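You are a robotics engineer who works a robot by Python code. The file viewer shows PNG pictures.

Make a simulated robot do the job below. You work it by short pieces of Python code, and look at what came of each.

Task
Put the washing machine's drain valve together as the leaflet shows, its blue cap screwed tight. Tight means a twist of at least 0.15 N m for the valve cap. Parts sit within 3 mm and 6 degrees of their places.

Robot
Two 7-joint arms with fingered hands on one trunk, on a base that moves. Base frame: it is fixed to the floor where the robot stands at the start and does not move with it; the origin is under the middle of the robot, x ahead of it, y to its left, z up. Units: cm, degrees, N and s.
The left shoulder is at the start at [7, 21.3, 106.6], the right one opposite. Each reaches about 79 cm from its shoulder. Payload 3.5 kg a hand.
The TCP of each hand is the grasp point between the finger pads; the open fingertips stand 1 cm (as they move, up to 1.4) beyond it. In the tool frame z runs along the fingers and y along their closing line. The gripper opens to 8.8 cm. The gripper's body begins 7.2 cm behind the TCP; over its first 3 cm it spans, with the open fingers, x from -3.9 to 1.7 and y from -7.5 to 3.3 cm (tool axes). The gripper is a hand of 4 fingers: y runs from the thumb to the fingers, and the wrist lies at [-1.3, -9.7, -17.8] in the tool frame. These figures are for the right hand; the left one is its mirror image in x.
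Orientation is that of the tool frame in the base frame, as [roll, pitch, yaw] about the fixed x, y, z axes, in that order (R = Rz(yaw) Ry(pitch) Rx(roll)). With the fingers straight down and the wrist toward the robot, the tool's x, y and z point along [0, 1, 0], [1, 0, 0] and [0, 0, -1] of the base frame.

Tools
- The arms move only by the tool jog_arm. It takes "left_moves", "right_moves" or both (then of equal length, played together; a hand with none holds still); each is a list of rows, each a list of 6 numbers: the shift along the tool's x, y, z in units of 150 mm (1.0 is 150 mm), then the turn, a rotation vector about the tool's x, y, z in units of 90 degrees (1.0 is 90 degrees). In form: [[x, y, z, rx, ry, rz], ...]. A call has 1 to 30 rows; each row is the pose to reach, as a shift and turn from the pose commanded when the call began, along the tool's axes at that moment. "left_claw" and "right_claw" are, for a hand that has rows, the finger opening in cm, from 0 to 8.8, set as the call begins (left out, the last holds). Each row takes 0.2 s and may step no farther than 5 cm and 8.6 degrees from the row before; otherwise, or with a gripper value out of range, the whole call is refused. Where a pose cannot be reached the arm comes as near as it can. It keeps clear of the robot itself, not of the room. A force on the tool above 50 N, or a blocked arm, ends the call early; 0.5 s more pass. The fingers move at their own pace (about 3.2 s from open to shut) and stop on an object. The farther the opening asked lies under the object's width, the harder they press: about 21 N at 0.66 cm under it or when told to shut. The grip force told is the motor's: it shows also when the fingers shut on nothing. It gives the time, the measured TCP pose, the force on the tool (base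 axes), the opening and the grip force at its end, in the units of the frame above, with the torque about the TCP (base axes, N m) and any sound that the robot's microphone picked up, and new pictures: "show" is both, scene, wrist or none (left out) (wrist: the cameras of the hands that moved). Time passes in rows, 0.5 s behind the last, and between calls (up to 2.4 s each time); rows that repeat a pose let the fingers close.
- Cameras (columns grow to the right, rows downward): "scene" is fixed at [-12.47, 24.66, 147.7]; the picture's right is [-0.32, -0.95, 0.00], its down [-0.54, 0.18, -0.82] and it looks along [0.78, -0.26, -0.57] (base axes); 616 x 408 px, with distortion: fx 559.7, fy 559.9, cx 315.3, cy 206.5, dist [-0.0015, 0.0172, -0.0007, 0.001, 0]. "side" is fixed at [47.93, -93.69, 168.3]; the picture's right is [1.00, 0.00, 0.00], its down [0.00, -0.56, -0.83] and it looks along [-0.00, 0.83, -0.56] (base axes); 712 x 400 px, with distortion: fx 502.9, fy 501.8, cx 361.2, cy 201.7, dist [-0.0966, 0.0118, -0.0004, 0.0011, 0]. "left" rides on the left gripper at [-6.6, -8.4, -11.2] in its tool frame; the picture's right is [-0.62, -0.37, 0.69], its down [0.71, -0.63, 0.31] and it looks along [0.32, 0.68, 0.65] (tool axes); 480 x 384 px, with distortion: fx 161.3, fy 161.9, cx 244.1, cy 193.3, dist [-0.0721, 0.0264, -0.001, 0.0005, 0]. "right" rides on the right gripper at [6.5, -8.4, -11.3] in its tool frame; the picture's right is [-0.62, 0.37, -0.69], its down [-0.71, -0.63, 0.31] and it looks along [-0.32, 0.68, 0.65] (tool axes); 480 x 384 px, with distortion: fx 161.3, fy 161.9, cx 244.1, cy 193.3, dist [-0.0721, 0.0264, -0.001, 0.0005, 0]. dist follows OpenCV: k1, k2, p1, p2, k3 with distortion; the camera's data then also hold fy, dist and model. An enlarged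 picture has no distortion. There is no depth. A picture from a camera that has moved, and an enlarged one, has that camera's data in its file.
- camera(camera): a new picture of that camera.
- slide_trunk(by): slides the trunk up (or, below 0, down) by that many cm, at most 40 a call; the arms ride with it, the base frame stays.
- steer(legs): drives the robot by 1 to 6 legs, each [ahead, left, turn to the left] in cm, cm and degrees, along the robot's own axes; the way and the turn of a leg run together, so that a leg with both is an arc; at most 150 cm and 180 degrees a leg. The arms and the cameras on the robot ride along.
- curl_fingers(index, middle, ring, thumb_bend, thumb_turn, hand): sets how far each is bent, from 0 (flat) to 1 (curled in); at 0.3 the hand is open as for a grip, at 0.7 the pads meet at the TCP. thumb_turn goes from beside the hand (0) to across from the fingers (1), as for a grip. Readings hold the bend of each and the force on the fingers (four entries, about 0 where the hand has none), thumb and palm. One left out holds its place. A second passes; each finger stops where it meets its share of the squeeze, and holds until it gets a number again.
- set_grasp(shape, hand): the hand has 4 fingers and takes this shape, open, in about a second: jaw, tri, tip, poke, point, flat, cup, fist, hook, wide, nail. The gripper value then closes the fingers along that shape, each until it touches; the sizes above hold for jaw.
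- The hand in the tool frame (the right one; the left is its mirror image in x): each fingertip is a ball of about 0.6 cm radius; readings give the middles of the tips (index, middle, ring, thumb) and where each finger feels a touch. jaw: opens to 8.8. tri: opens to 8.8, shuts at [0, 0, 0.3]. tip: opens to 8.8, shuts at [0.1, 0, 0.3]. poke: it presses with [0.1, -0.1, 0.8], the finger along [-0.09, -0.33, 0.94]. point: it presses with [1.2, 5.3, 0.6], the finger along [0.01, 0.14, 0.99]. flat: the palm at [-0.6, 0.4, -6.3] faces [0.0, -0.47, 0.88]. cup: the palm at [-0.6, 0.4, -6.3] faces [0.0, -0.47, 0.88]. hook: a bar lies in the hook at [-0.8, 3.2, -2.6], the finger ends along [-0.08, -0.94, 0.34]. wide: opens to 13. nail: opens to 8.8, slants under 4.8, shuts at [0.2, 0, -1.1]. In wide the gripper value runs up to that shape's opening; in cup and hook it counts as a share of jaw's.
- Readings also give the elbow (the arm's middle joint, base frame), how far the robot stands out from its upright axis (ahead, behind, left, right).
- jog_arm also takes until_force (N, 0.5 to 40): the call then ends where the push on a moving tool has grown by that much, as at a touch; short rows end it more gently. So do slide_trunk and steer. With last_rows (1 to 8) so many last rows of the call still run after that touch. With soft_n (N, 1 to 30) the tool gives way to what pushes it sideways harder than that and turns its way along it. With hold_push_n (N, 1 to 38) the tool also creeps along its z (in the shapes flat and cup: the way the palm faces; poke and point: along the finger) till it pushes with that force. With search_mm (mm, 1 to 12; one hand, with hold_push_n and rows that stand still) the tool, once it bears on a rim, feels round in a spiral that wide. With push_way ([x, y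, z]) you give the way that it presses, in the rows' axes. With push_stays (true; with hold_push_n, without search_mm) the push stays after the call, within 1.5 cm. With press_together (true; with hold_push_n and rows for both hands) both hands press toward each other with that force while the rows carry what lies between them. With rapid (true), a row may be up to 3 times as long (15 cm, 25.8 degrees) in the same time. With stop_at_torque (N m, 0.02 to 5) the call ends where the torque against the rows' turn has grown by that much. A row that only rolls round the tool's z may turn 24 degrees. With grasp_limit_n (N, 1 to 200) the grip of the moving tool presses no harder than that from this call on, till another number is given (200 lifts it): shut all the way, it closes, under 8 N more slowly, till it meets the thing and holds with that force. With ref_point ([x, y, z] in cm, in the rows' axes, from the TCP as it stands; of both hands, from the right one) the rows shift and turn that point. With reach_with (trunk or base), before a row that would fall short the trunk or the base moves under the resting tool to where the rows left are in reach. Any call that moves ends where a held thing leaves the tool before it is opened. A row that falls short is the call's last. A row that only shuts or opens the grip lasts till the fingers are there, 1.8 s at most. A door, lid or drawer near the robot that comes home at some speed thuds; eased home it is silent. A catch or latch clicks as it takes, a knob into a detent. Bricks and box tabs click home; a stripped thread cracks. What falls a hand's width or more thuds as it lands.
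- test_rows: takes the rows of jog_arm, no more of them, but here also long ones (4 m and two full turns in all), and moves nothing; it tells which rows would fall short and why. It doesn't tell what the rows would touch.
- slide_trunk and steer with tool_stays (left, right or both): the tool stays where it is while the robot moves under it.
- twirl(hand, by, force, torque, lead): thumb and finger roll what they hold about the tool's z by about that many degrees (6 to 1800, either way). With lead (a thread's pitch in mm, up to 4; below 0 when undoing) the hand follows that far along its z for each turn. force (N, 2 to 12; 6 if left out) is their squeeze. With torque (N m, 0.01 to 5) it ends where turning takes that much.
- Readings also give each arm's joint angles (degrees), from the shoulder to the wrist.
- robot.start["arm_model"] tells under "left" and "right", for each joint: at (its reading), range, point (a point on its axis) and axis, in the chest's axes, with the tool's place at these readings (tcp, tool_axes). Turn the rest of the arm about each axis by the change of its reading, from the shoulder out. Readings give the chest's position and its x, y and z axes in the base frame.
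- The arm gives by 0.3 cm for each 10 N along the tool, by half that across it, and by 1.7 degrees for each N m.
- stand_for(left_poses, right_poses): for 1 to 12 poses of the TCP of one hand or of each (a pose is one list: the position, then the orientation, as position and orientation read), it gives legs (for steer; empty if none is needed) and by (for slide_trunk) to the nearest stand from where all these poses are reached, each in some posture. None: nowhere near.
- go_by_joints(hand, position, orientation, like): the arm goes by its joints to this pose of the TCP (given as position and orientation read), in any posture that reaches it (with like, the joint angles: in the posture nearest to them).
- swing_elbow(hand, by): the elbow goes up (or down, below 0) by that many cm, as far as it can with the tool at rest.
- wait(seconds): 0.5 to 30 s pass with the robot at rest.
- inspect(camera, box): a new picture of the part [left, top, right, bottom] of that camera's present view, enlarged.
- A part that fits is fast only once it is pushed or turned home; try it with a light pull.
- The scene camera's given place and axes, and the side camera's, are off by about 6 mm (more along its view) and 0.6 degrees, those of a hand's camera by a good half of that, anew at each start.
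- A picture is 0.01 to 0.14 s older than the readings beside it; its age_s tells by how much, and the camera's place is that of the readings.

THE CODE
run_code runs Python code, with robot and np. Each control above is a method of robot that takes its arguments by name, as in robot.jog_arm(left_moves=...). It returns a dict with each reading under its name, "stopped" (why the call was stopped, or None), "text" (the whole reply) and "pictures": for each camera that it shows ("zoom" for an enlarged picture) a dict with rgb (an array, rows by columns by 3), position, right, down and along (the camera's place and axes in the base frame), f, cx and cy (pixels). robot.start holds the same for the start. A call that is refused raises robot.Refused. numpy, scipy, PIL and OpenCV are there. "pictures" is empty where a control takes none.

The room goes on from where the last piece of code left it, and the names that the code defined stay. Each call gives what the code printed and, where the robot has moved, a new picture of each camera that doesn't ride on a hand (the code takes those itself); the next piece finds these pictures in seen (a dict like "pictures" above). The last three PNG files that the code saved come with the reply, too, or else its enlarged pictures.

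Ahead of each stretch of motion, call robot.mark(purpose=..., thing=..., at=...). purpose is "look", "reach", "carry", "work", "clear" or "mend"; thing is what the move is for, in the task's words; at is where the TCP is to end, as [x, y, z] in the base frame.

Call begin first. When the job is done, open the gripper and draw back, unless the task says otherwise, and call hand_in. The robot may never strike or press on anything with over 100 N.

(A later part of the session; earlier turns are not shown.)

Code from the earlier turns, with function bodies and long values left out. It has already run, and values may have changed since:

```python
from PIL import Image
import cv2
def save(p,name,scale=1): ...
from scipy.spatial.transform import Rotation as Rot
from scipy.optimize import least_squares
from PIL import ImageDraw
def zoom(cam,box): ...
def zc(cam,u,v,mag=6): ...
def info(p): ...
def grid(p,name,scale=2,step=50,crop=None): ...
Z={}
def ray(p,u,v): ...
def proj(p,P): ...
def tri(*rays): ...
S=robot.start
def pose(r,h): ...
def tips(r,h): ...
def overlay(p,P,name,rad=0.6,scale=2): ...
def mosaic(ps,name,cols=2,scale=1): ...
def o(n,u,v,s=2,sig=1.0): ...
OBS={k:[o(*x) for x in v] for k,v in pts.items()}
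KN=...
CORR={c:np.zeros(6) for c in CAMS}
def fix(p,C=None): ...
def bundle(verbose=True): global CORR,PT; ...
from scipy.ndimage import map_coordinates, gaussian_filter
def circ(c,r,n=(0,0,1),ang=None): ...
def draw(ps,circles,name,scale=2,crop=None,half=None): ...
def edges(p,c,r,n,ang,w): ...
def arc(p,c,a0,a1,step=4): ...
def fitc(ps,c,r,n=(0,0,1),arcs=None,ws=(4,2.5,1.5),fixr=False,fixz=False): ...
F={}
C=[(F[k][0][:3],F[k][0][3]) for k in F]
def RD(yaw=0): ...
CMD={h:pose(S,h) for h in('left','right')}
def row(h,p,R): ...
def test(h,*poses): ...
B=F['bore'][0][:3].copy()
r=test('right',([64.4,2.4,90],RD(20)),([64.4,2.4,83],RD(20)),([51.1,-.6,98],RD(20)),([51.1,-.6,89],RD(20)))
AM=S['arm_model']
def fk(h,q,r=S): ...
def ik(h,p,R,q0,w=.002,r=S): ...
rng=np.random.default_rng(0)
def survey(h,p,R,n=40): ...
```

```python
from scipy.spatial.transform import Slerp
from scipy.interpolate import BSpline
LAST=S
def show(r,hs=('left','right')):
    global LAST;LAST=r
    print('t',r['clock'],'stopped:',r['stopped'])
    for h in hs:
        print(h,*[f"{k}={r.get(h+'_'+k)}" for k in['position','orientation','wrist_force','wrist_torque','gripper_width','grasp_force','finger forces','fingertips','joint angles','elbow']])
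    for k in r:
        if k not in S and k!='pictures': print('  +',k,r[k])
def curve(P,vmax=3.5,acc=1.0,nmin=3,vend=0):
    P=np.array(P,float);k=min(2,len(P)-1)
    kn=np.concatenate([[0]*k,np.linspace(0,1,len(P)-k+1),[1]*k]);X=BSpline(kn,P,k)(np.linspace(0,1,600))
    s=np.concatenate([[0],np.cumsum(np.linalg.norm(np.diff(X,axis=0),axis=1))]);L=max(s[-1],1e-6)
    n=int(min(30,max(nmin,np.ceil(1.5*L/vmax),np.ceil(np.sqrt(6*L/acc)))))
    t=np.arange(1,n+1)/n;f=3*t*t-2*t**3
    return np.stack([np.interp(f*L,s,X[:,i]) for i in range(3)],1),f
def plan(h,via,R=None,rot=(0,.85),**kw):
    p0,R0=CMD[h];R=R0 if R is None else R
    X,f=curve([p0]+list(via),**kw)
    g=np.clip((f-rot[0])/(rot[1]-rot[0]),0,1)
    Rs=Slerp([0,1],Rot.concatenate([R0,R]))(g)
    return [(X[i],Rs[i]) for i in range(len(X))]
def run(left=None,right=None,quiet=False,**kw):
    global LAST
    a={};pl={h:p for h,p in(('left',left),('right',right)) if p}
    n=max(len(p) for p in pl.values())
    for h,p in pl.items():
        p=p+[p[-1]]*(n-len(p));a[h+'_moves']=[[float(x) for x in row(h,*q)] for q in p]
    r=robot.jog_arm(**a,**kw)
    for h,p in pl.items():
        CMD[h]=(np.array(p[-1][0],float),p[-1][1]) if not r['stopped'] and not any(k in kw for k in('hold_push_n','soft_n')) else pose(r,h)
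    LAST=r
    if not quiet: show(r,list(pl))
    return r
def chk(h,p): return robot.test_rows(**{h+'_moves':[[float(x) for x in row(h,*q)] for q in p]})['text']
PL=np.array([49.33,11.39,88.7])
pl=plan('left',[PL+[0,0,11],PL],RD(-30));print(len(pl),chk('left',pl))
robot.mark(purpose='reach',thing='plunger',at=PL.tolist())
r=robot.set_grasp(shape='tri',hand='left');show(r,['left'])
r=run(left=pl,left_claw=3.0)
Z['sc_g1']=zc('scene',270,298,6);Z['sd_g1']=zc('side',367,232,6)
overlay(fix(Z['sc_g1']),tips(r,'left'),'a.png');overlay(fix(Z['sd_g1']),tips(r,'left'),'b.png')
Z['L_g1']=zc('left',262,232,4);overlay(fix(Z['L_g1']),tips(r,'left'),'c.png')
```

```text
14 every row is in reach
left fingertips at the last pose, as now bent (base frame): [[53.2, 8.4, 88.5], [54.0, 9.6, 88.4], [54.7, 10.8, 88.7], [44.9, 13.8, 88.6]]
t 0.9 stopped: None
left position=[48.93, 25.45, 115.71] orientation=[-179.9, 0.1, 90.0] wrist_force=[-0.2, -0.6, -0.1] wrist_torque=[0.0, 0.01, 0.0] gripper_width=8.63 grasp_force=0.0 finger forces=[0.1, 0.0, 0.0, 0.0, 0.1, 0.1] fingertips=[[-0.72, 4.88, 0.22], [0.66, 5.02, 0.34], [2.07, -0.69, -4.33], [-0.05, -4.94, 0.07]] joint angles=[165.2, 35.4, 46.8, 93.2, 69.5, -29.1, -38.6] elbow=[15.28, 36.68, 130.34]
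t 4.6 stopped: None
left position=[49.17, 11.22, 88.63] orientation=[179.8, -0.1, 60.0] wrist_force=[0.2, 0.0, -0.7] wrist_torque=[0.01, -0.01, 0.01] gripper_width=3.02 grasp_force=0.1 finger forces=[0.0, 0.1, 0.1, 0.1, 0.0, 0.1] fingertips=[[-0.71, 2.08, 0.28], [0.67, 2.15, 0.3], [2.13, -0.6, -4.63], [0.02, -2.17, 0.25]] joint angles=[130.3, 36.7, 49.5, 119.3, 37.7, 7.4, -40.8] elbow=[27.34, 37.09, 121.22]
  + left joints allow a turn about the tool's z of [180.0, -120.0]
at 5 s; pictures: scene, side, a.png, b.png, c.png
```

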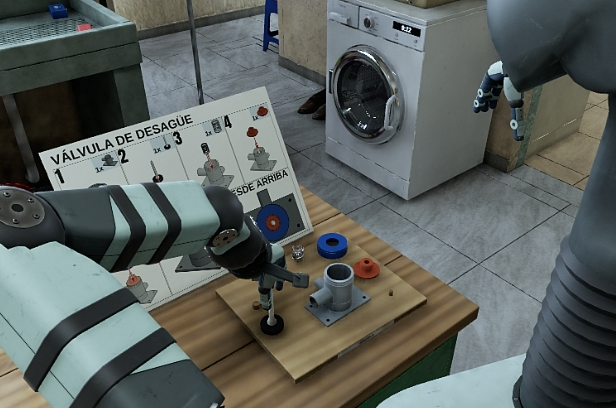

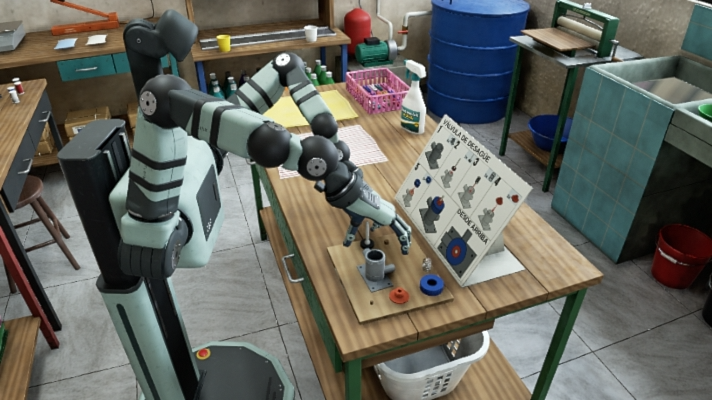

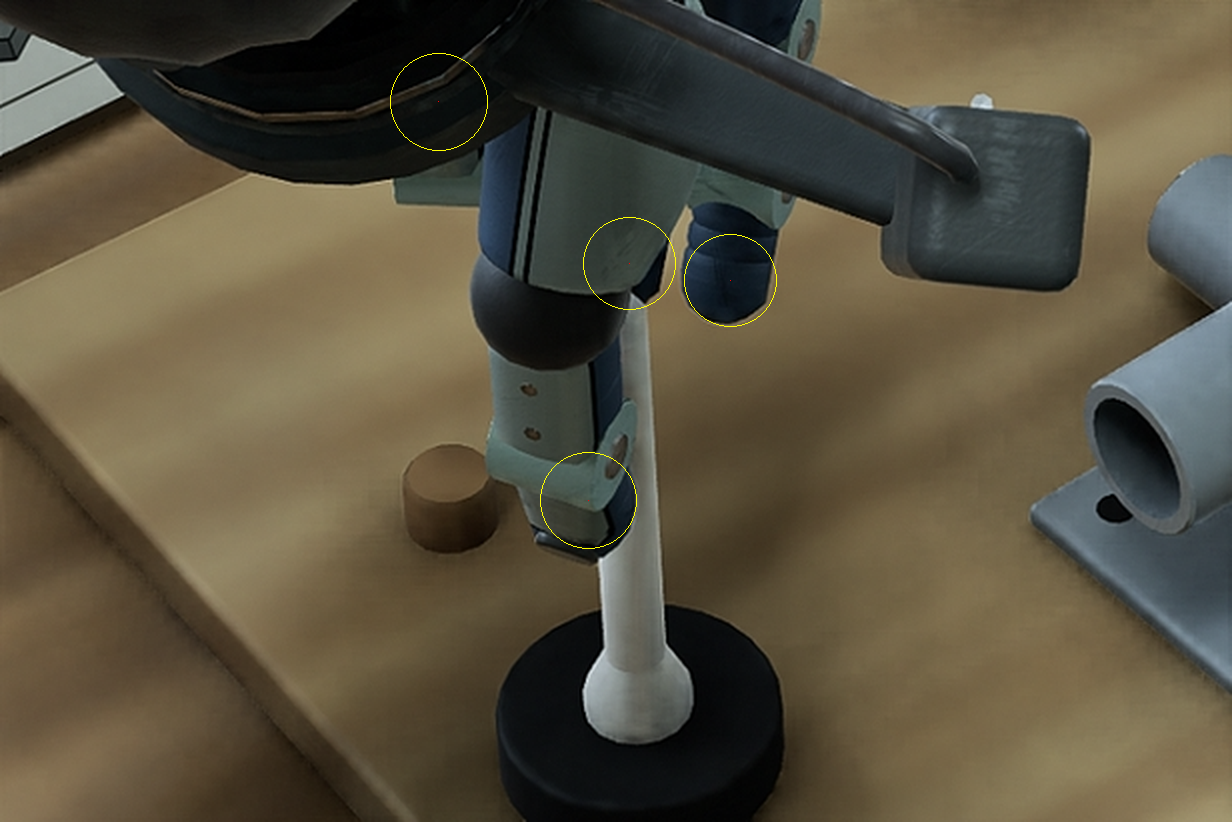

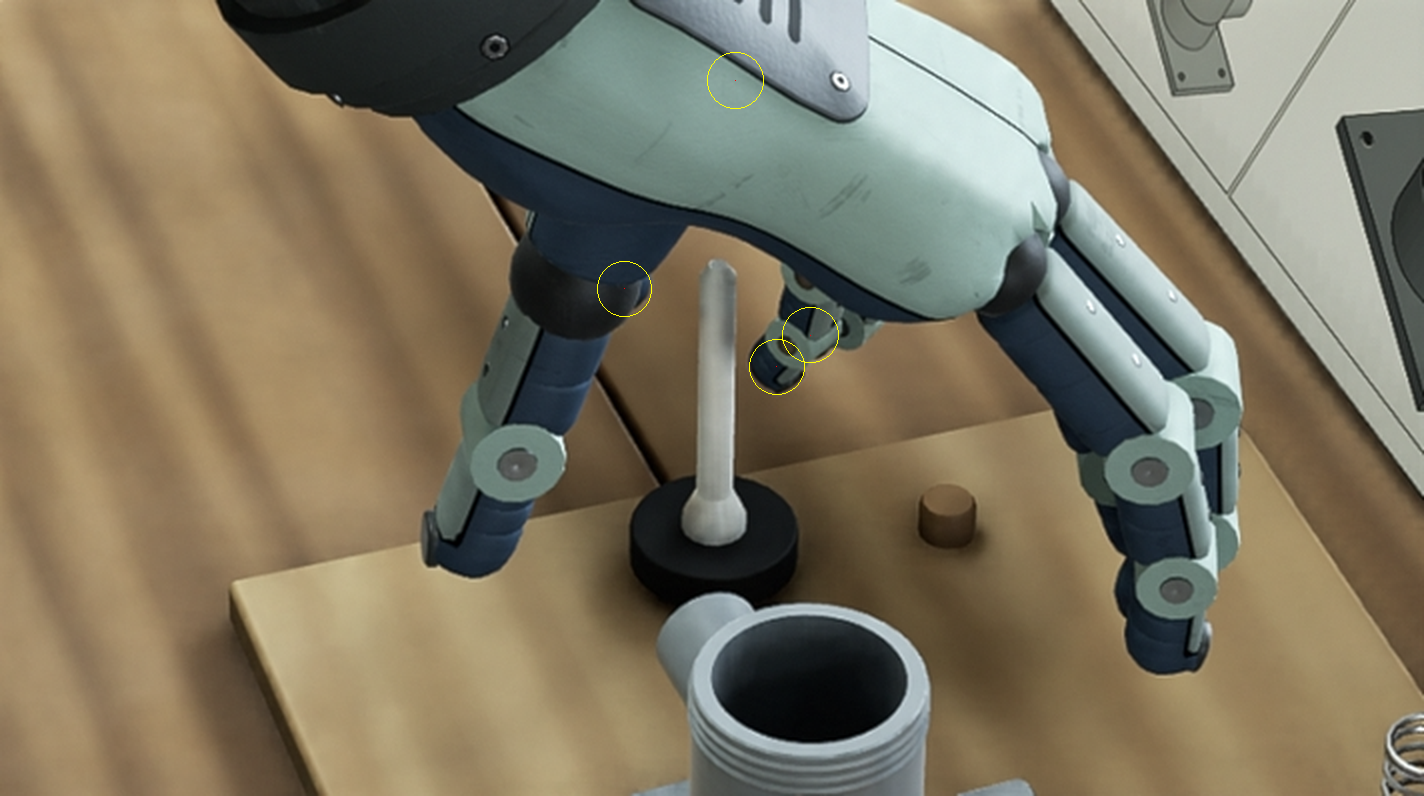

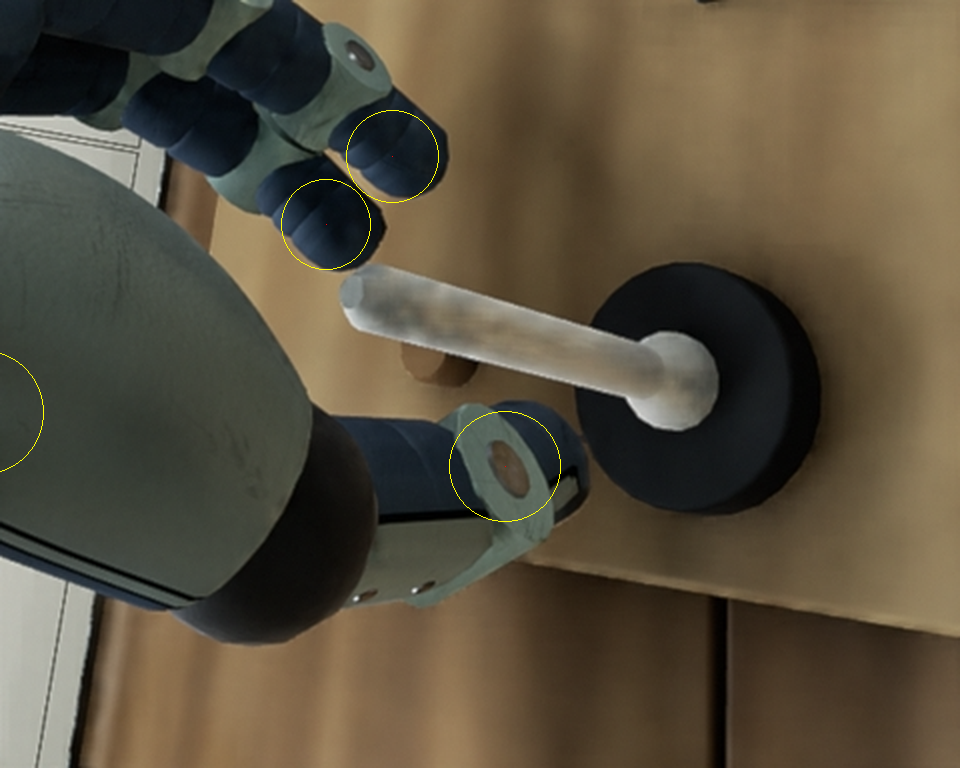

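```python
r_g1=LAST;t=tips(r_g1,'left')
KN+=[(t[0],o('sc_g1',728,280,2,1.5)),(t[0],o('sd_g1',777,365,2,1.5)),(t[0],o('L_g1',402,153,2,2)),(t[1],o('L_g1',338,225,2,2)),(t[3],o('L_g1',528,462,2,4))]
OBS['stem_top']+=[o('L_g1',352,293,2,1.5)]
x=fitc([Z['L_g1']],F['disc'][0][:3],1.89,fixr=True,fixz=True,ws=(10,5,2));print(x)
uv=proj(fix(Z['L_g1']),x[0][:3])[0];OBS['disc_top']+=[(Z['L_g1'],uv[0],uv[1],1.5)]
draw([Z['L_g1']],[(x[0][:3],1.89)],'a.png')
bundle()
p,R=pose(r_g1,'left');print('stem in tool',R.inv().apply(PT['stem_top']-p))
```

```text
(array([49.35, 11.23, 82.36,  1.89]), 0.4877790877523379, [52])
{'scene': array([ 0.  , -0.69, -0.84, -0.17, -0.18, -0.21]), 'side': array([-0.  , -0.1 , -0.1 , -0.27,  0.13, -0.14]), 'left': array([-0.52,  0.09,  0.23,  0.09,  0.04,  0.11]), 'right': array([-0.27, -0.07,  0.48, -0.28, -0.17,  0.22])}
body_top [51.12 -0.62 88.22] [0.05 0.04 0.05] [[0.5, -0.0], [-1.3, -0.6], [-2.3, 1.5], [2.1, -0.1]]
stem_top [49.34 11.35 89.7 ] [0.05 0.03 0.06] [[0.4, 0.5], [-0.1, 0.4], [-2.1, 0.2]]
disc_top [49.39 11.35 82.31] [0.06 0.03 0.07] [[0.0, -0.8], [0.6, 0.1], [2.7, 1.5]]
red_top [56.9  -8.16 83.71] [0.06 0.04 0.06] [[-0.2, 0.0], [0.1, 0.0], [0.4, 0.0], [0.2, -0.1]]
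cap_top [65.   -4.57 83.07] [0.07 0.05 0.07] [[0.2, 0.1], [-0.0, -0.2], [-0.4, 0.1], [0.1, 0.2]]
spring_top [64.5   2.39 83.82] [0.07 0.05 0.07] [[0.1, 0.1], [0.1, -0.1]]
hole1 [47.66  2.41 81.59] [0.06 0.04 0.06] [[-0.2, -0.0], [-0.3, 0.0], [0.0, -0.5]]
hole2 [50.74 -5.21 81.59] [0.06 0.04 0.06] [[0.1, -0.0], [0.3, -0.1], [-0.2, 0.2]]
peg [54.66 12.69 82.09] [0.06 0.04 0.07] [[-0.2, -0.0], [-0.3, 0.2], [0.0, -0.7]]
corner [70.11 -7.8  81.06] [0.08 0.06 0.07] [[0.0, 0.5], [0.5, -0.4], [1.7, -0.5], [0.6, 0.3]]
hole3 [54.63 -3.66 81.6 ] [0.06 0.06 0.06] [[-0.2, 0.1], [0.2, 0.1]]
hole4 [51.57  3.98 81.6 ] [0.07 0.04 0.06] [[-0.0, -0.4], [-0.1, 0.2]]
peg2 [50.29 -9.96 82.08] [0.06 0.04 0.06] [[-0.7, -0.5], [0.3, 0.2], [0.3, -0.1]]
c2 [38.42 10.74 81.05] [0.07 0.06 0.08] [[-0.8, -0.6], [-1.4, 1.8]]
c3 [ 47.58 -15.69  81.03] [0.07 0.06 0.07] [[0.4, -1.0], [0.2, -0.4], [-1.4, 0.3]]
c4 [61.12 18.53 81.05] [0.12 0.07 0.09] [[0.2, 0.3], [-0.7, -0.4]]
tc [ 43.99 -23.9   79.9 ] [0.1  0.09 0.12] [[0.4, 0.3], [0.6, -0.4]]
lf_top [ 85.03   2.13 103.82] [0.08 0.06 0.07] [[-0.3, -0.5], [-0.3, 0.6]]
lf_bot [72.66 -2.44 81.08] [0.08 0.06 0.08] [[-0.0, -0.0], [0.5, -0.2], [1.1, 0.5], [-0.3, 0.0]]
[[-1.4, 4.5], [-2.2, -2.2], [1.4, -6.6], [0.4, -0.6], [-2.9, 1.3], [-0.9, 3.5], [0.9, 0.2], [0.5, -1.1], [1.4, -0.4], [0.4, -1.1], [-1.1, 1.1], [0.1, 0.0], [-0.7, 0.0], [1.3, 0.2], [0.1, -1.9], [-5.0, -1.1]]
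stem in tool [ 0.2   0.09 -1.07]
at 5 s; pictures: a.png
```

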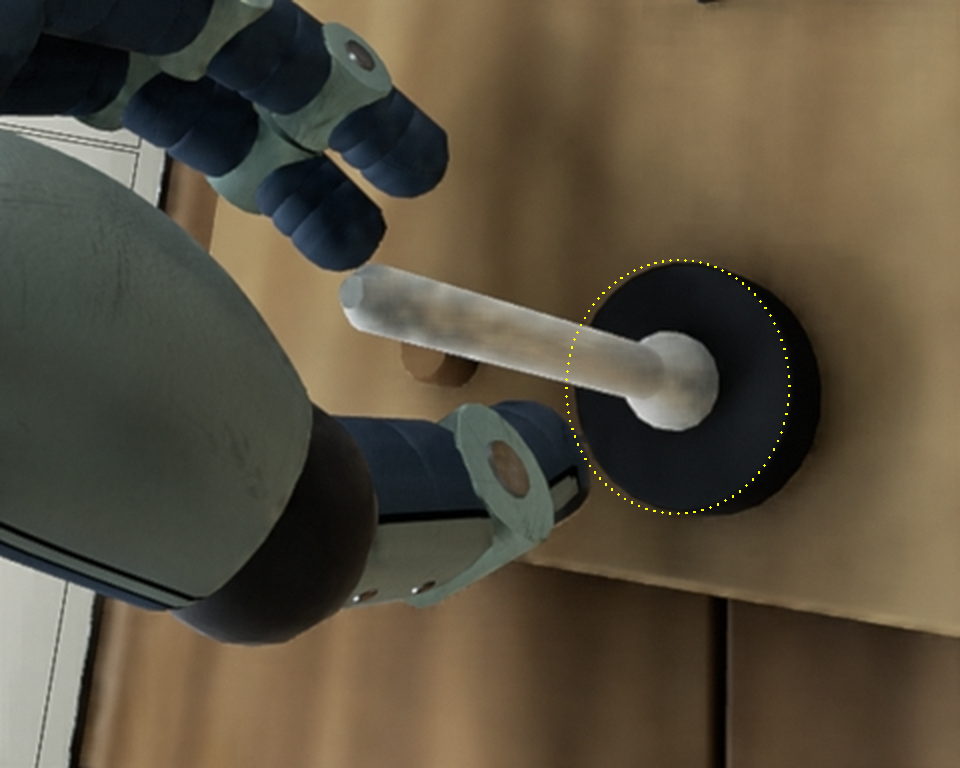

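```python
OBS['disc_top'][-1]=(Z['L_g1'],uv[0]+4.2,uv[1]+1,2)
bundle(False);print(CORR,PT['stem_top'],PT['disc_top'])
def shift(h,d,n=3):
    p,R=CMD[h];return [(p+np.array(d)*(i+1)/n,R) for i in range(n)]
def hold(pl,n): return pl+[pl[-1]]*n
p,R=pose(r_g1,'left');e=R.inv().apply(PT['stem_top']-p);print(e)
d=R.apply([e[0]+.01,e[1]-.08,0])
robot.mark(purpose='reach',thing='plunger',at=(p+d).tolist())
r=run(left=hold(shift('left',d,2),6),left_claw=0,grasp_limit_n=8)
Z['sc_g2']=zc('scene',270,305,6);Z['sd_g2']=zc('side',367,232,6);Z['L_g2']=zc('left',262,232,4)
C=[(PT['disc_top'],1.89),(PT['stem_top']-[0,0,.35],.4)]
draw([Z['sc_g2']],C,'a.png');draw([Z['sd_g2']],C,'b.png');draw([Z['L_g2']],C,'c.png')
```

```text
{'scene': array([-0.01, -0.74, -0.85, -0.21, -0.17, -0.22]), 'side': array([ 0.04, -0.1 , -0.1 , -0.27,  0.11, -0.11]), 'left': array([-0.56,  0.11,  0.33,  0.11,  0.17,  0.12]), 'right': array([-0.28, -0.07,  0.48, -0.3 , -0.18,  0.22])} [49.33 11.35 89.7 ] [49.35 11.36 82.3 ]
[ 0.2   0.08 -1.07]
t 8.1 stopped: None
left position=[49.29, 11.39, 88.62] orientation=[179.8, -0.1, 60.0] wrist_force=[-0.3, 0.8, 0.1] wrist_torque=[0.02, -0.03, -0.01] gripper_width=0.04 grasp_force=8.4 finger forces=[2.5, 4.5, 0.0, 0.0, 6.8, 0.0] fingertips=[[-0.66, 0.51, 0.28], [0.79, 0.53, 0.42], [2.1, -0.36, -5.51], [-0.16, -0.53, 0.22]] joint angles=[130.3, 36.9, 49.3, 119.0, 37.6, 7.2, -41.2] elbow=[27.21, 36.99, 121.02]
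  + left_mean force [-0.09, -0.04, 0.1]
  + left_touch [[-0.24, 0.41, 0.36], [0.43, 0.38, 0.29], None, [-0.04, -0.19, 0.2]]
  + right_mean force [-0.05, -0.03, -0.19]
  + left joints allow a turn about the tool's z of [180.0, -120.0]
at 8 s; pictures: scene, side, a.png, b.png, c.png
```

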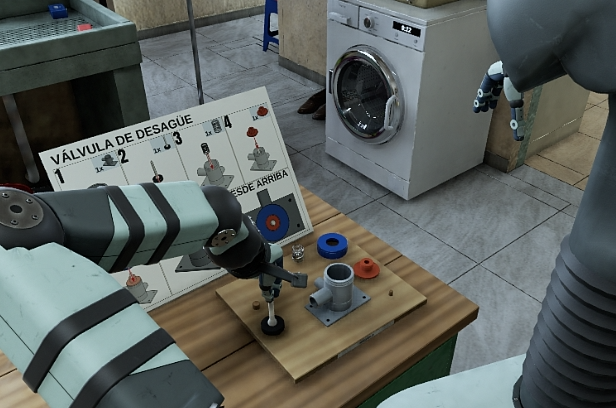

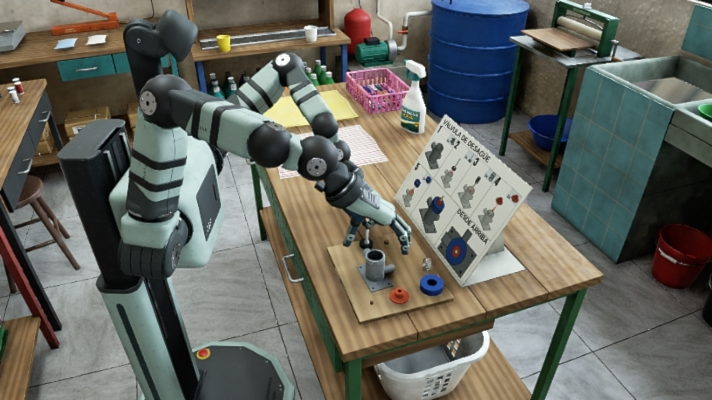

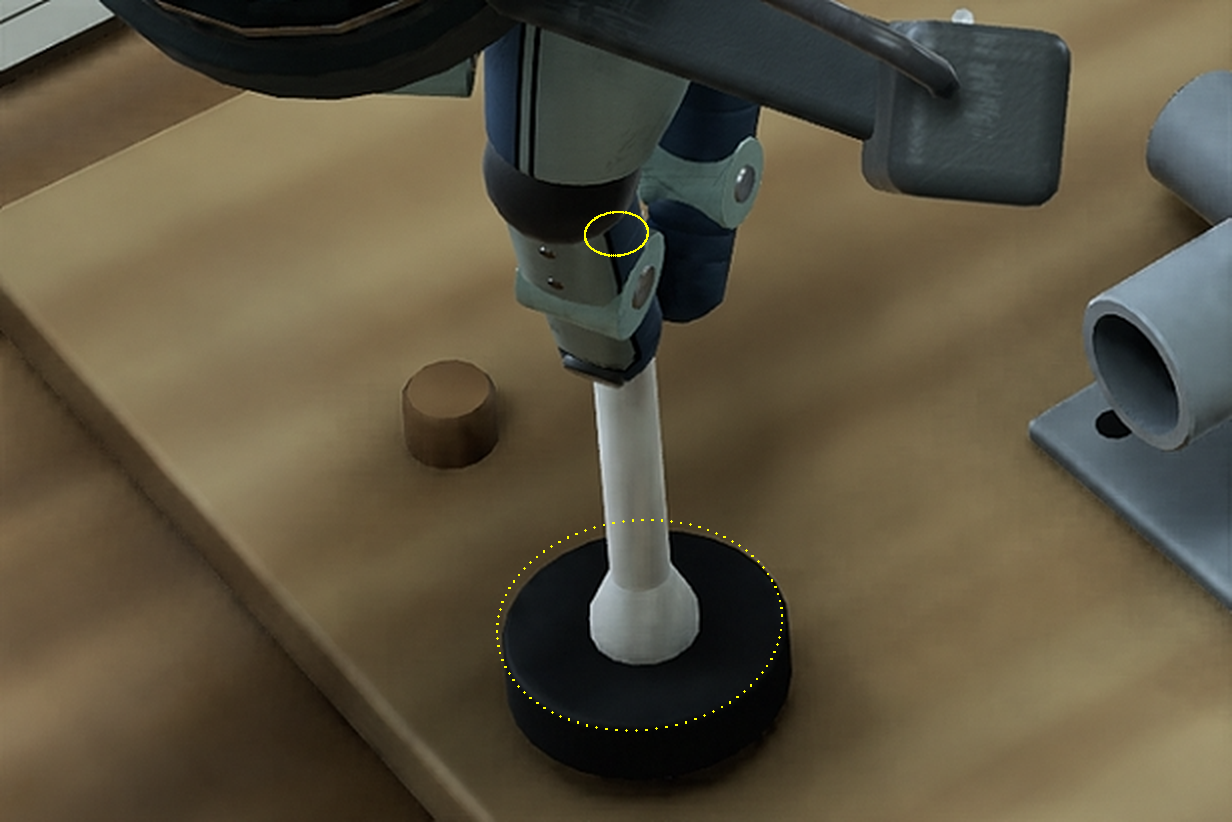

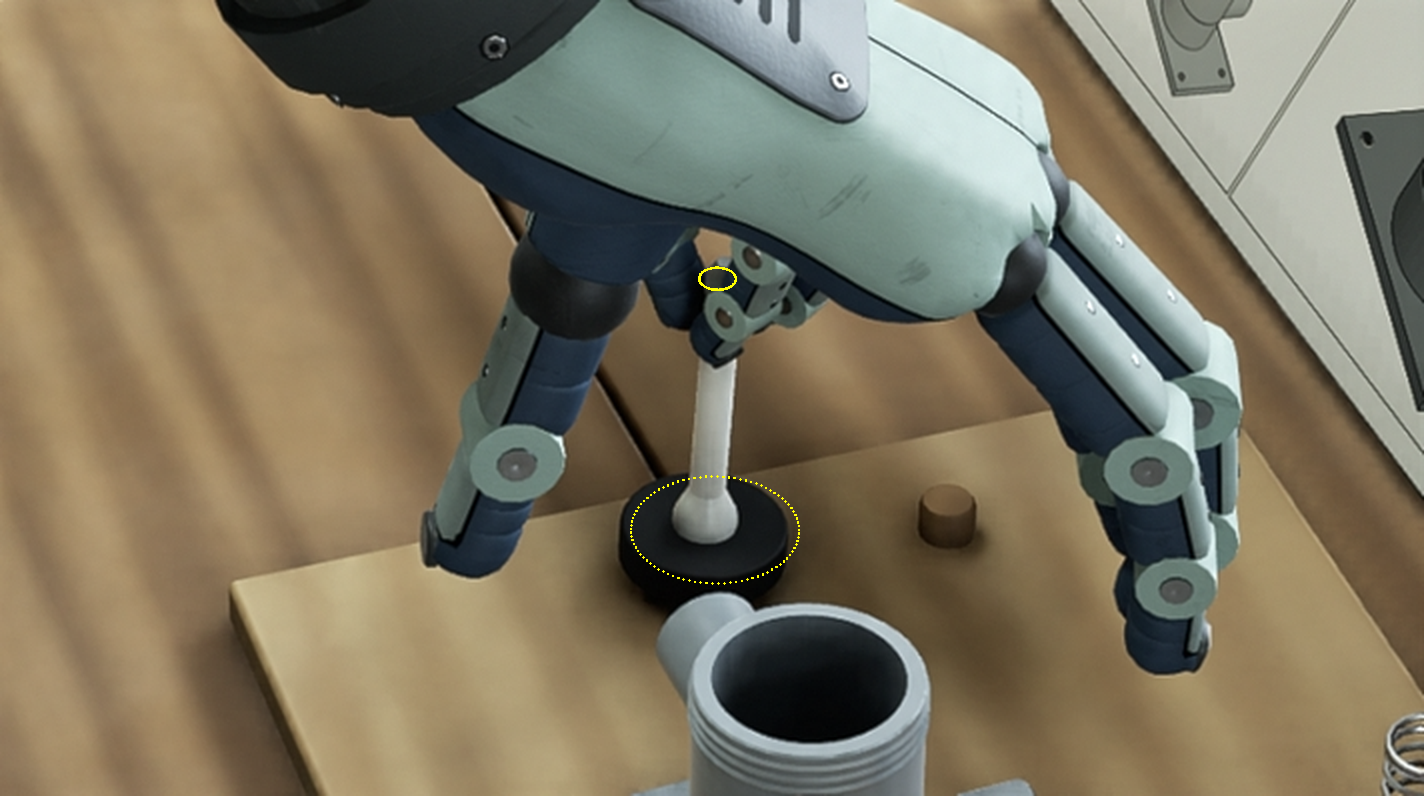

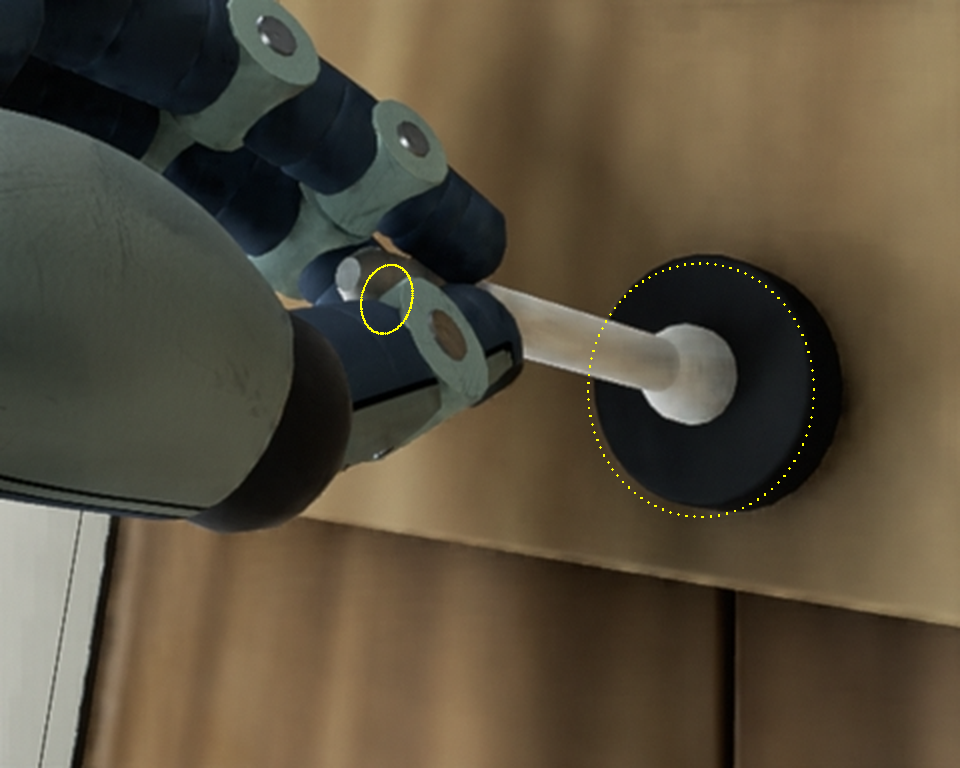

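```python
def nvec(x): n=np.array([x[3],x[4],1.]);return n/np.linalg.norm(n)
def mpts(q,x,model):
    c=x[:3];n=nvec(x);P=[];T=[]
    d=q['position']-c;a=d-(d@n)*n;D=np.linalg.norm(a);a/=D;b=np.cross(n,a)
    for m in model:
        if m[0]=='c':
            _,z,r,a0,a1=m;t=np.radians(np.linspace(a0,a1,max(6,int(abs(a1-a0)/360*60*r**.7))))
            P.append(c+z*n+r*(np.outer(np.cos(t),a)+np.outer(np.sin(t),b)));T.append(-np.outer(np.sin(t),a)+np.outer(np.cos(t),b))
        else:
            _,z0,z1,r=m;z=np.linspace(z0,z1,max(4,int(abs(z1-z0)*6)));ct=r/D;st=np.sqrt(1-ct*ct)
            for s in(1,-1): P.append(c+np.outer(z,n)+r*(ct*a+s*st*b));T.append(np.tile(n,(len(z),1)))
    return np.concatenate(P),np.concatenate(T)
def fitm(ps,x,model,ws=(10,6,3,2),free=(0,1,2,3,4),tilt_sd=None):
    x=np.array(x,float);x00=x.copy();qs=[fix(p) for p in ps];free=list(free)
    ims=[gaussian_filter(p['rgb'].astype(float),(.7,.7,0)) for p in ps]
    for w in ws:
        E=[]
        for q,im in zip(qs,ims):
            P,T=mpts(q,x,model);U=proj(q,P);t=proj(q,P+.01*T)-U;N=np.stack([t[:,1],-t[:,0]],1);N/=np.linalg.norm(N,axis=1)[:,None]
            s=np.arange(-w,w+.01,.1);X=U[:,None]+N[:,None]*s[None,:,None]
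            V=np.stack([map_coordinates(im[...,k],[X[...,1],X[...,0]],order=3,mode='nearest') for k in range(3)],-1)
            G=np.linalg.norm(np.gradient(V,axis=1),axis=-1)*10;i=G.argmax(1)
            ok=(i>0)&(i<len(s)-1)&(G.max(1)>5)&(U[:,0]>2)&(U[:,1]>2)&(U[:,0]<im.shape[1]-3)&(U[:,1]<im.shape[0]-3)
            E.append((q,ok,X[np.arange(len(U)),i],N))
        def res(y):
            z=x.copy();z[free]=y
            return np.concatenate([(((proj(q,mpts(q,z,model)[0])-X)*N).sum(1))[ok] for q,ok,X,N in E])
        sol=least_squares(res,x[free],loss='cauchy',f_scale=max(.5,w/5));x[free]=sol.x
    print('fit',x[:3],'tilt',np.degrees(x[3:]),'med',round(float(np.median(abs(sol.fun))),2),[f'{e[1].sum()}/{len(e[1])}' for e in E])
    return x
def drawm(ps,xs,name,half=4,off=(0,0,0),size=600):
    ims=[]
    for p in ps:
        q=fix(p);c=xs[0][0][:3]+np.array(off);u,v=proj(q,c)[0];h=half*q['f']/((c-q['position'])@q['along']);k=size/(2*h)
        A=np.array([[k,0,size/2-k*u],[0,k,size/2-k*v]]);im=Image.fromarray(cv2.warpAffine(p['rgb'],A,(size,size),flags=cv2.INTER_CUBIC));d=ImageDraw.Draw(im)
        for x,m in xs:
            for a,b in proj(q,mpts(q,x,m)[0])*k+A[:,2]: d.ellipse([a-.8,b-.8,a+.8,b+.8],fill='yellow')
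        ims.append(np.array(im))
    save(np.concatenate(ims,1),name)
M_PL=[('c',0,1.89,90,160),('c',0,1.89,200,270),('c',-.92,1.88,-85,85),('y',-.8,-.1,1.89),('y',1.3,5,.4),('c',0,.72,-80,80)]
M_BO=[('c',0,1.99,0,355)]
xb=fitm([Z['sc_body'],Z['sd_body']],[*B,0,0],M_BO,ws=(3,2));B=xb[:3].copy()
x0=fitm([Z['sc_plug'],Z['sd_plug']],[*PT['disc_top'],0,0],M_PL,ws=(3,2))
x1=fitm([Z['sc_g2'],Z['sd_g2'],Z['L_g2']],x0,M_PL)
drawm([Z['sc_g2'],Z['sd_g2'],Z['L_g2']],[(x1,M_PL)],'a.png',off=(0,0,2))
```

```text
fit [51.14 -0.61 88.22] tilt [-0.02  0.13] med 0.09 ['95/95', '95/95']
fit [49.32 11.37 82.38] tilt [ 0.33 -0.01] med 0.36 ['151/153', '134/153']
fit [49.1  11.33 82.46] tilt [3.44 0.22] med 0.39 ['143/153', '133/153', '54/153']
at 8 s; pictures: a.png
```

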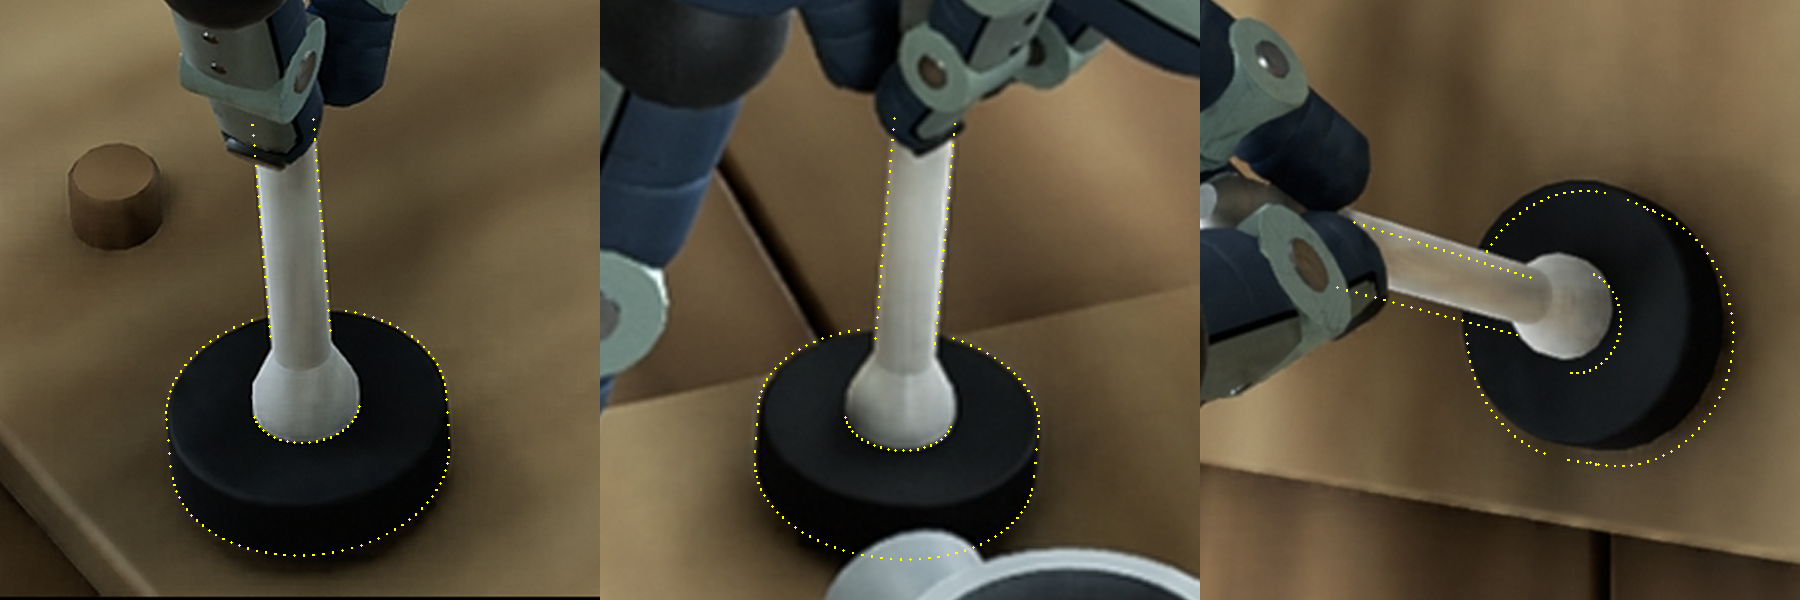

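```python
def target(h,x,c,yaw=0,n=(0,0,1)):
    n0=nvec(x);n=np.array(n,float);n/=np.linalg.norm(n);ax=np.cross(n0,n)
    dR=Rot.from_euler('z',yaw,degrees=True)*Rot.from_rotvec(ax/max(np.linalg.norm(ax),1e-9)*np.arcsin(np.linalg.norm(ax)))
    p,R=CMD[h];return np.array(c)+dR.apply(p-x[:3]),dR*R
def zat(cam,P,mag=6):
    if cam in('scene','side'): p=dict(S['pictures'][cam])
    else: p=dict(robot.camera(camera=cam)['pictures'][cam])
    p['cam']=cam;u,v=proj(fix(p),np.array(P,float))[0];return zc(cam,u,v,mag)
def two(P): return [zat('scene',P),zat('side',P)]
x1c=x1.copy();x1c[3]-=np.radians(.2)
p,R=target('left',x1c,B+[0,0,2.3]);p0=CMD['left'][0]
pl=plan('left',[p0+[0,0,10.5],p+[0,0,3.0],p],R,rot=(.1,.8),vmax=2.5,acc=.8);print(len(pl),p,chk('left',pl))
robot.mark(purpose='carry',thing='plunger',at=p.tolist())
r=run(left=pl)
V=two(B+[0,0,3])
x2=fitm(V,[*(B+[0,0,2.3]),0,0],M_PL,ws=(14,10,6,3,2))
drawm(V,[(x2,M_PL),(xb,M_BO)],'a.png',off=(0,0,1),half=5)
```

```text
13 [51.12 -0.4  96.76] every row is in reach
left fingertips at the last pose, as now bent (base frame): [[51.1, -1.4, 96.5], [51.8, -0.1, 96.4], [51.3, 1.5, 102.3], [50.4, -0.3, 96.6]]
t 11.5 stopped: None
left position=[50.92, -0.6, 96.83] orientation=[177.1, -1.6, 60.0] wrist_force=[-0.1, 0.4, -0.4] wrist_torque=[0.01, 0.02, 0.01] gripper_width=0.11 grasp_force=7.5 finger forces=[2.5, 4.7, 0.1, 0.1, 6.9, 0.1] fingertips=[[-0.66, 0.51, 0.28], [0.79, 0.53, 0.42], [2.1, -0.36, -5.51], [-0.12, -0.47, 0.15]] joint angles=[135.4, 15.7, 59.5, 106.4, 43.3, -0.9, -25.9] elbow=[28.44, 26.97, 126.31]
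  + left_touch [[-0.31, 0.37, 0.3], [0.52, 0.41, 0.29], None, [0.04, -0.09, 0.21]]
  + left joints allow a turn about the tool's z of [160.0, -70.0]
fit [50.9  -0.58 90.61] tilt [3.17 0.08] med 0.39 ['138/153', '149/153']
at 12 s; pictures: scene, side, a.png
```

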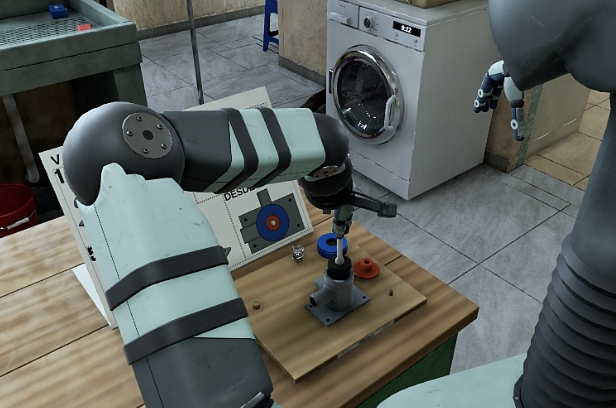

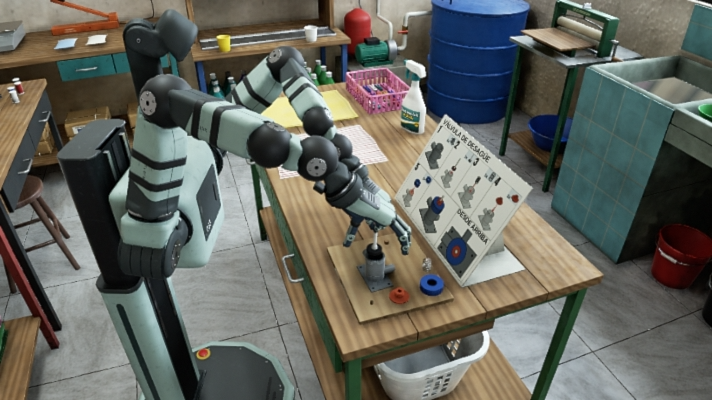

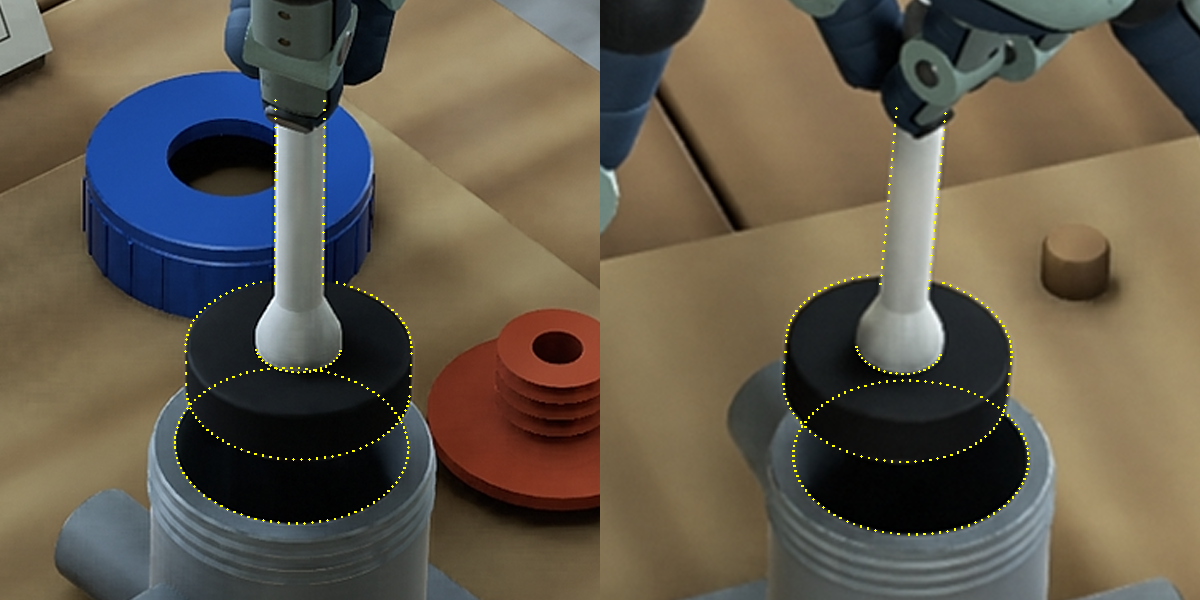

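```python
x2c=x2.copy();x2c[3]-=np.radians(.5)
p,R=target('left',x2c,B+[0,0,1.55])
robot.mark(purpose='carry',thing='plunger',at=p.tolist())
r=run(left=plan('left',[p],R,nmin=3))
V=two(B+[0,0,3])
x3=fitm(V,[*(B+[0,0,1.55]),0,0],M_PL,ws=(14,10,6,3,2))
drawm(V,[(x3,M_PL),(xb,M_BO)],'a.png',off=(0,0,1),half=5);print(B)
```

```text
t 12.5 stopped: None
left position=[50.82, -0.46, 95.92] orientation=[174.9, -3.3, 60.2] wrist_force=[0.4, 0.1, 0.0] wrist_torque=[0.01, 0.02, 0.01] gripper_width=0.11 grasp_force=8.1 finger forces=[2.7, 4.6, 0.1, 0.0, 6.8, 0.0] fingertips=[[-0.66, 0.51, 0.28], [0.79, 0.53, 0.42], [2.1, -0.36, -5.51], [-0.12, -0.47, 0.15]] joint angles=[135.2, 15.5, 58.8, 109.2, 42.9, 4.0, -25.0] elbow=[28.49, 26.71, 125.92]
  + left_touch [[-0.25, 0.43, 0.36], [0.49, 0.49, 0.25], None, [-0.01, -0.12, 0.27]]
  + left joints allow a turn about the tool's z of [170.0, -70.0]
fit [51.02 -0.51 89.73] tilt [ 0.9  -0.29] med 0.33 ['135/153', '145/153']
[51.14 -0.61 88.22]
at 13 s; pictures: scene, side, a.png
```

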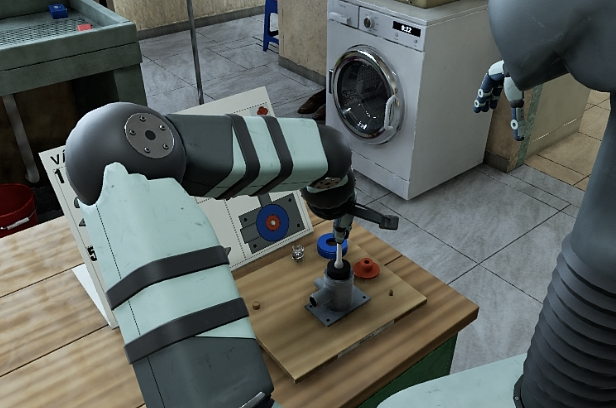

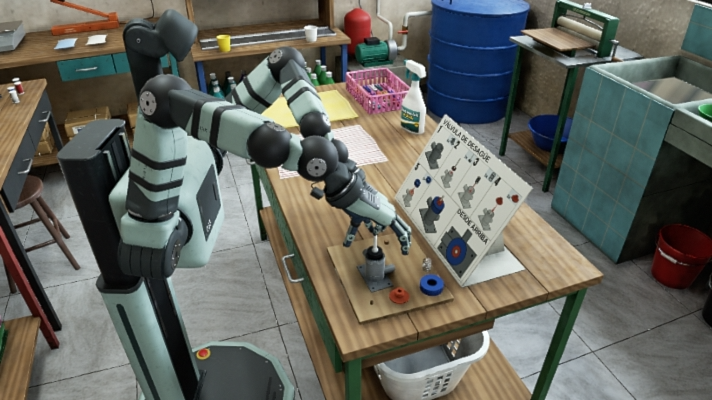

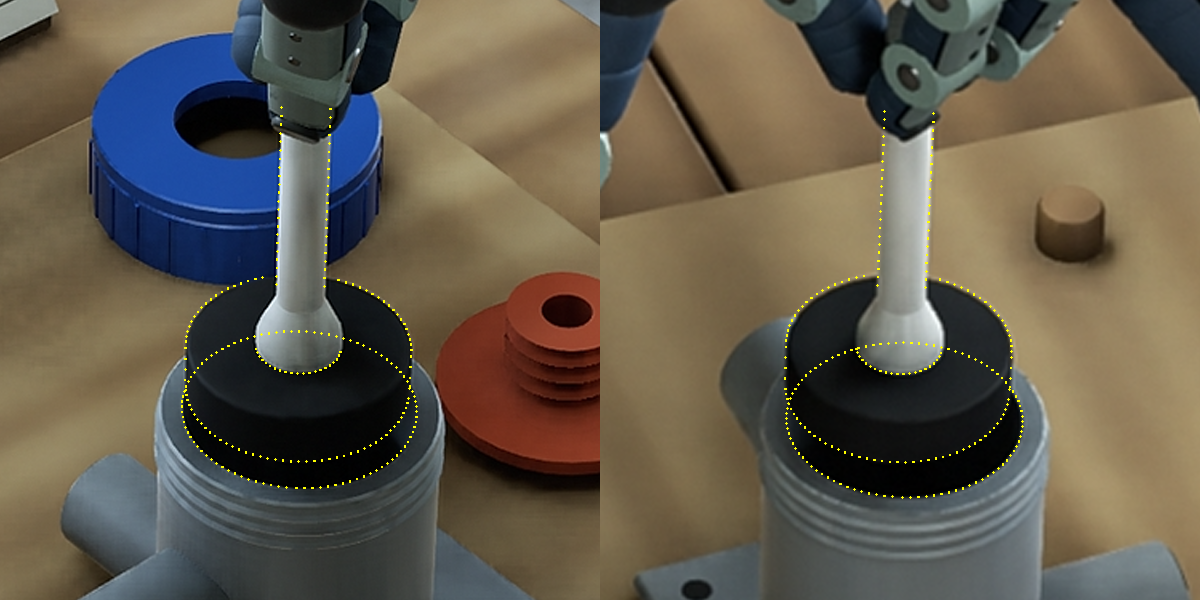

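```python
p0,R=CMD['left'];d=np.array([B[0]-x3[0]+.01,B[1]-x3[1],0])
zs=[.1,.3,.6,1.0,1.5,2,2.5,3,3.5,4,4.4,4.7,4.95,5.15,5.35,5.55,5.75,5.95]
robot.mark(purpose='carry',thing='plunger',at=(p0+d-[0,0,5.2]).tolist())
r=run(left=[(p0+d-[0,0,z],R) for z in zs],until_force=2.5)
V=two(B+[0,0,1])
drawm(V+[zc('left',262,232,4)],[(xb,M_BO)],'a.png',off=(0,0,1),half=5)
```

```text
t 16.3 stopped: stopped in row 17 (left hand): the force on the tool changed by as much as was asked; the commanded pose now lies on the row's line, as far along as the tool got
left position=[51.06, -0.51, 90.77] orientation=[174.9, -3.3, 60.2] wrist_force=[-0.7, 0.4, 1.1] wrist_torque=[0.0, -0.02, 0.04] gripper_width=0.15 grasp_force=8.0 finger forces=[2.7, 4.9, 0.1, 0.1, 7.3, 0.0] fingertips=[[-0.66, 0.51, 0.28], [0.81, 0.51, 0.27], [2.1, -0.36, -5.51], [-0.12, -0.47, 0.15]] joint angles=[128.6, 14.2, 56.4, 110.1, 40.5, 11.9, -25.7] elbow=[30.72, 26.23, 123.57]
  + left_touch [[-0.35, 0.41, 0.35], [0.43, 0.31, 0.3], None, [-0.05, -0.06, 0.18]]
  + left joints allow a turn about the tool's z of [170.0, -70.0]
  + stopped in row 17 (left hand) the force on the tool changed by as much as was asked; the commanded pose now lies on the row's line, as far along as the tool got
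at 16 s; pictures: scene, side, a.png
```

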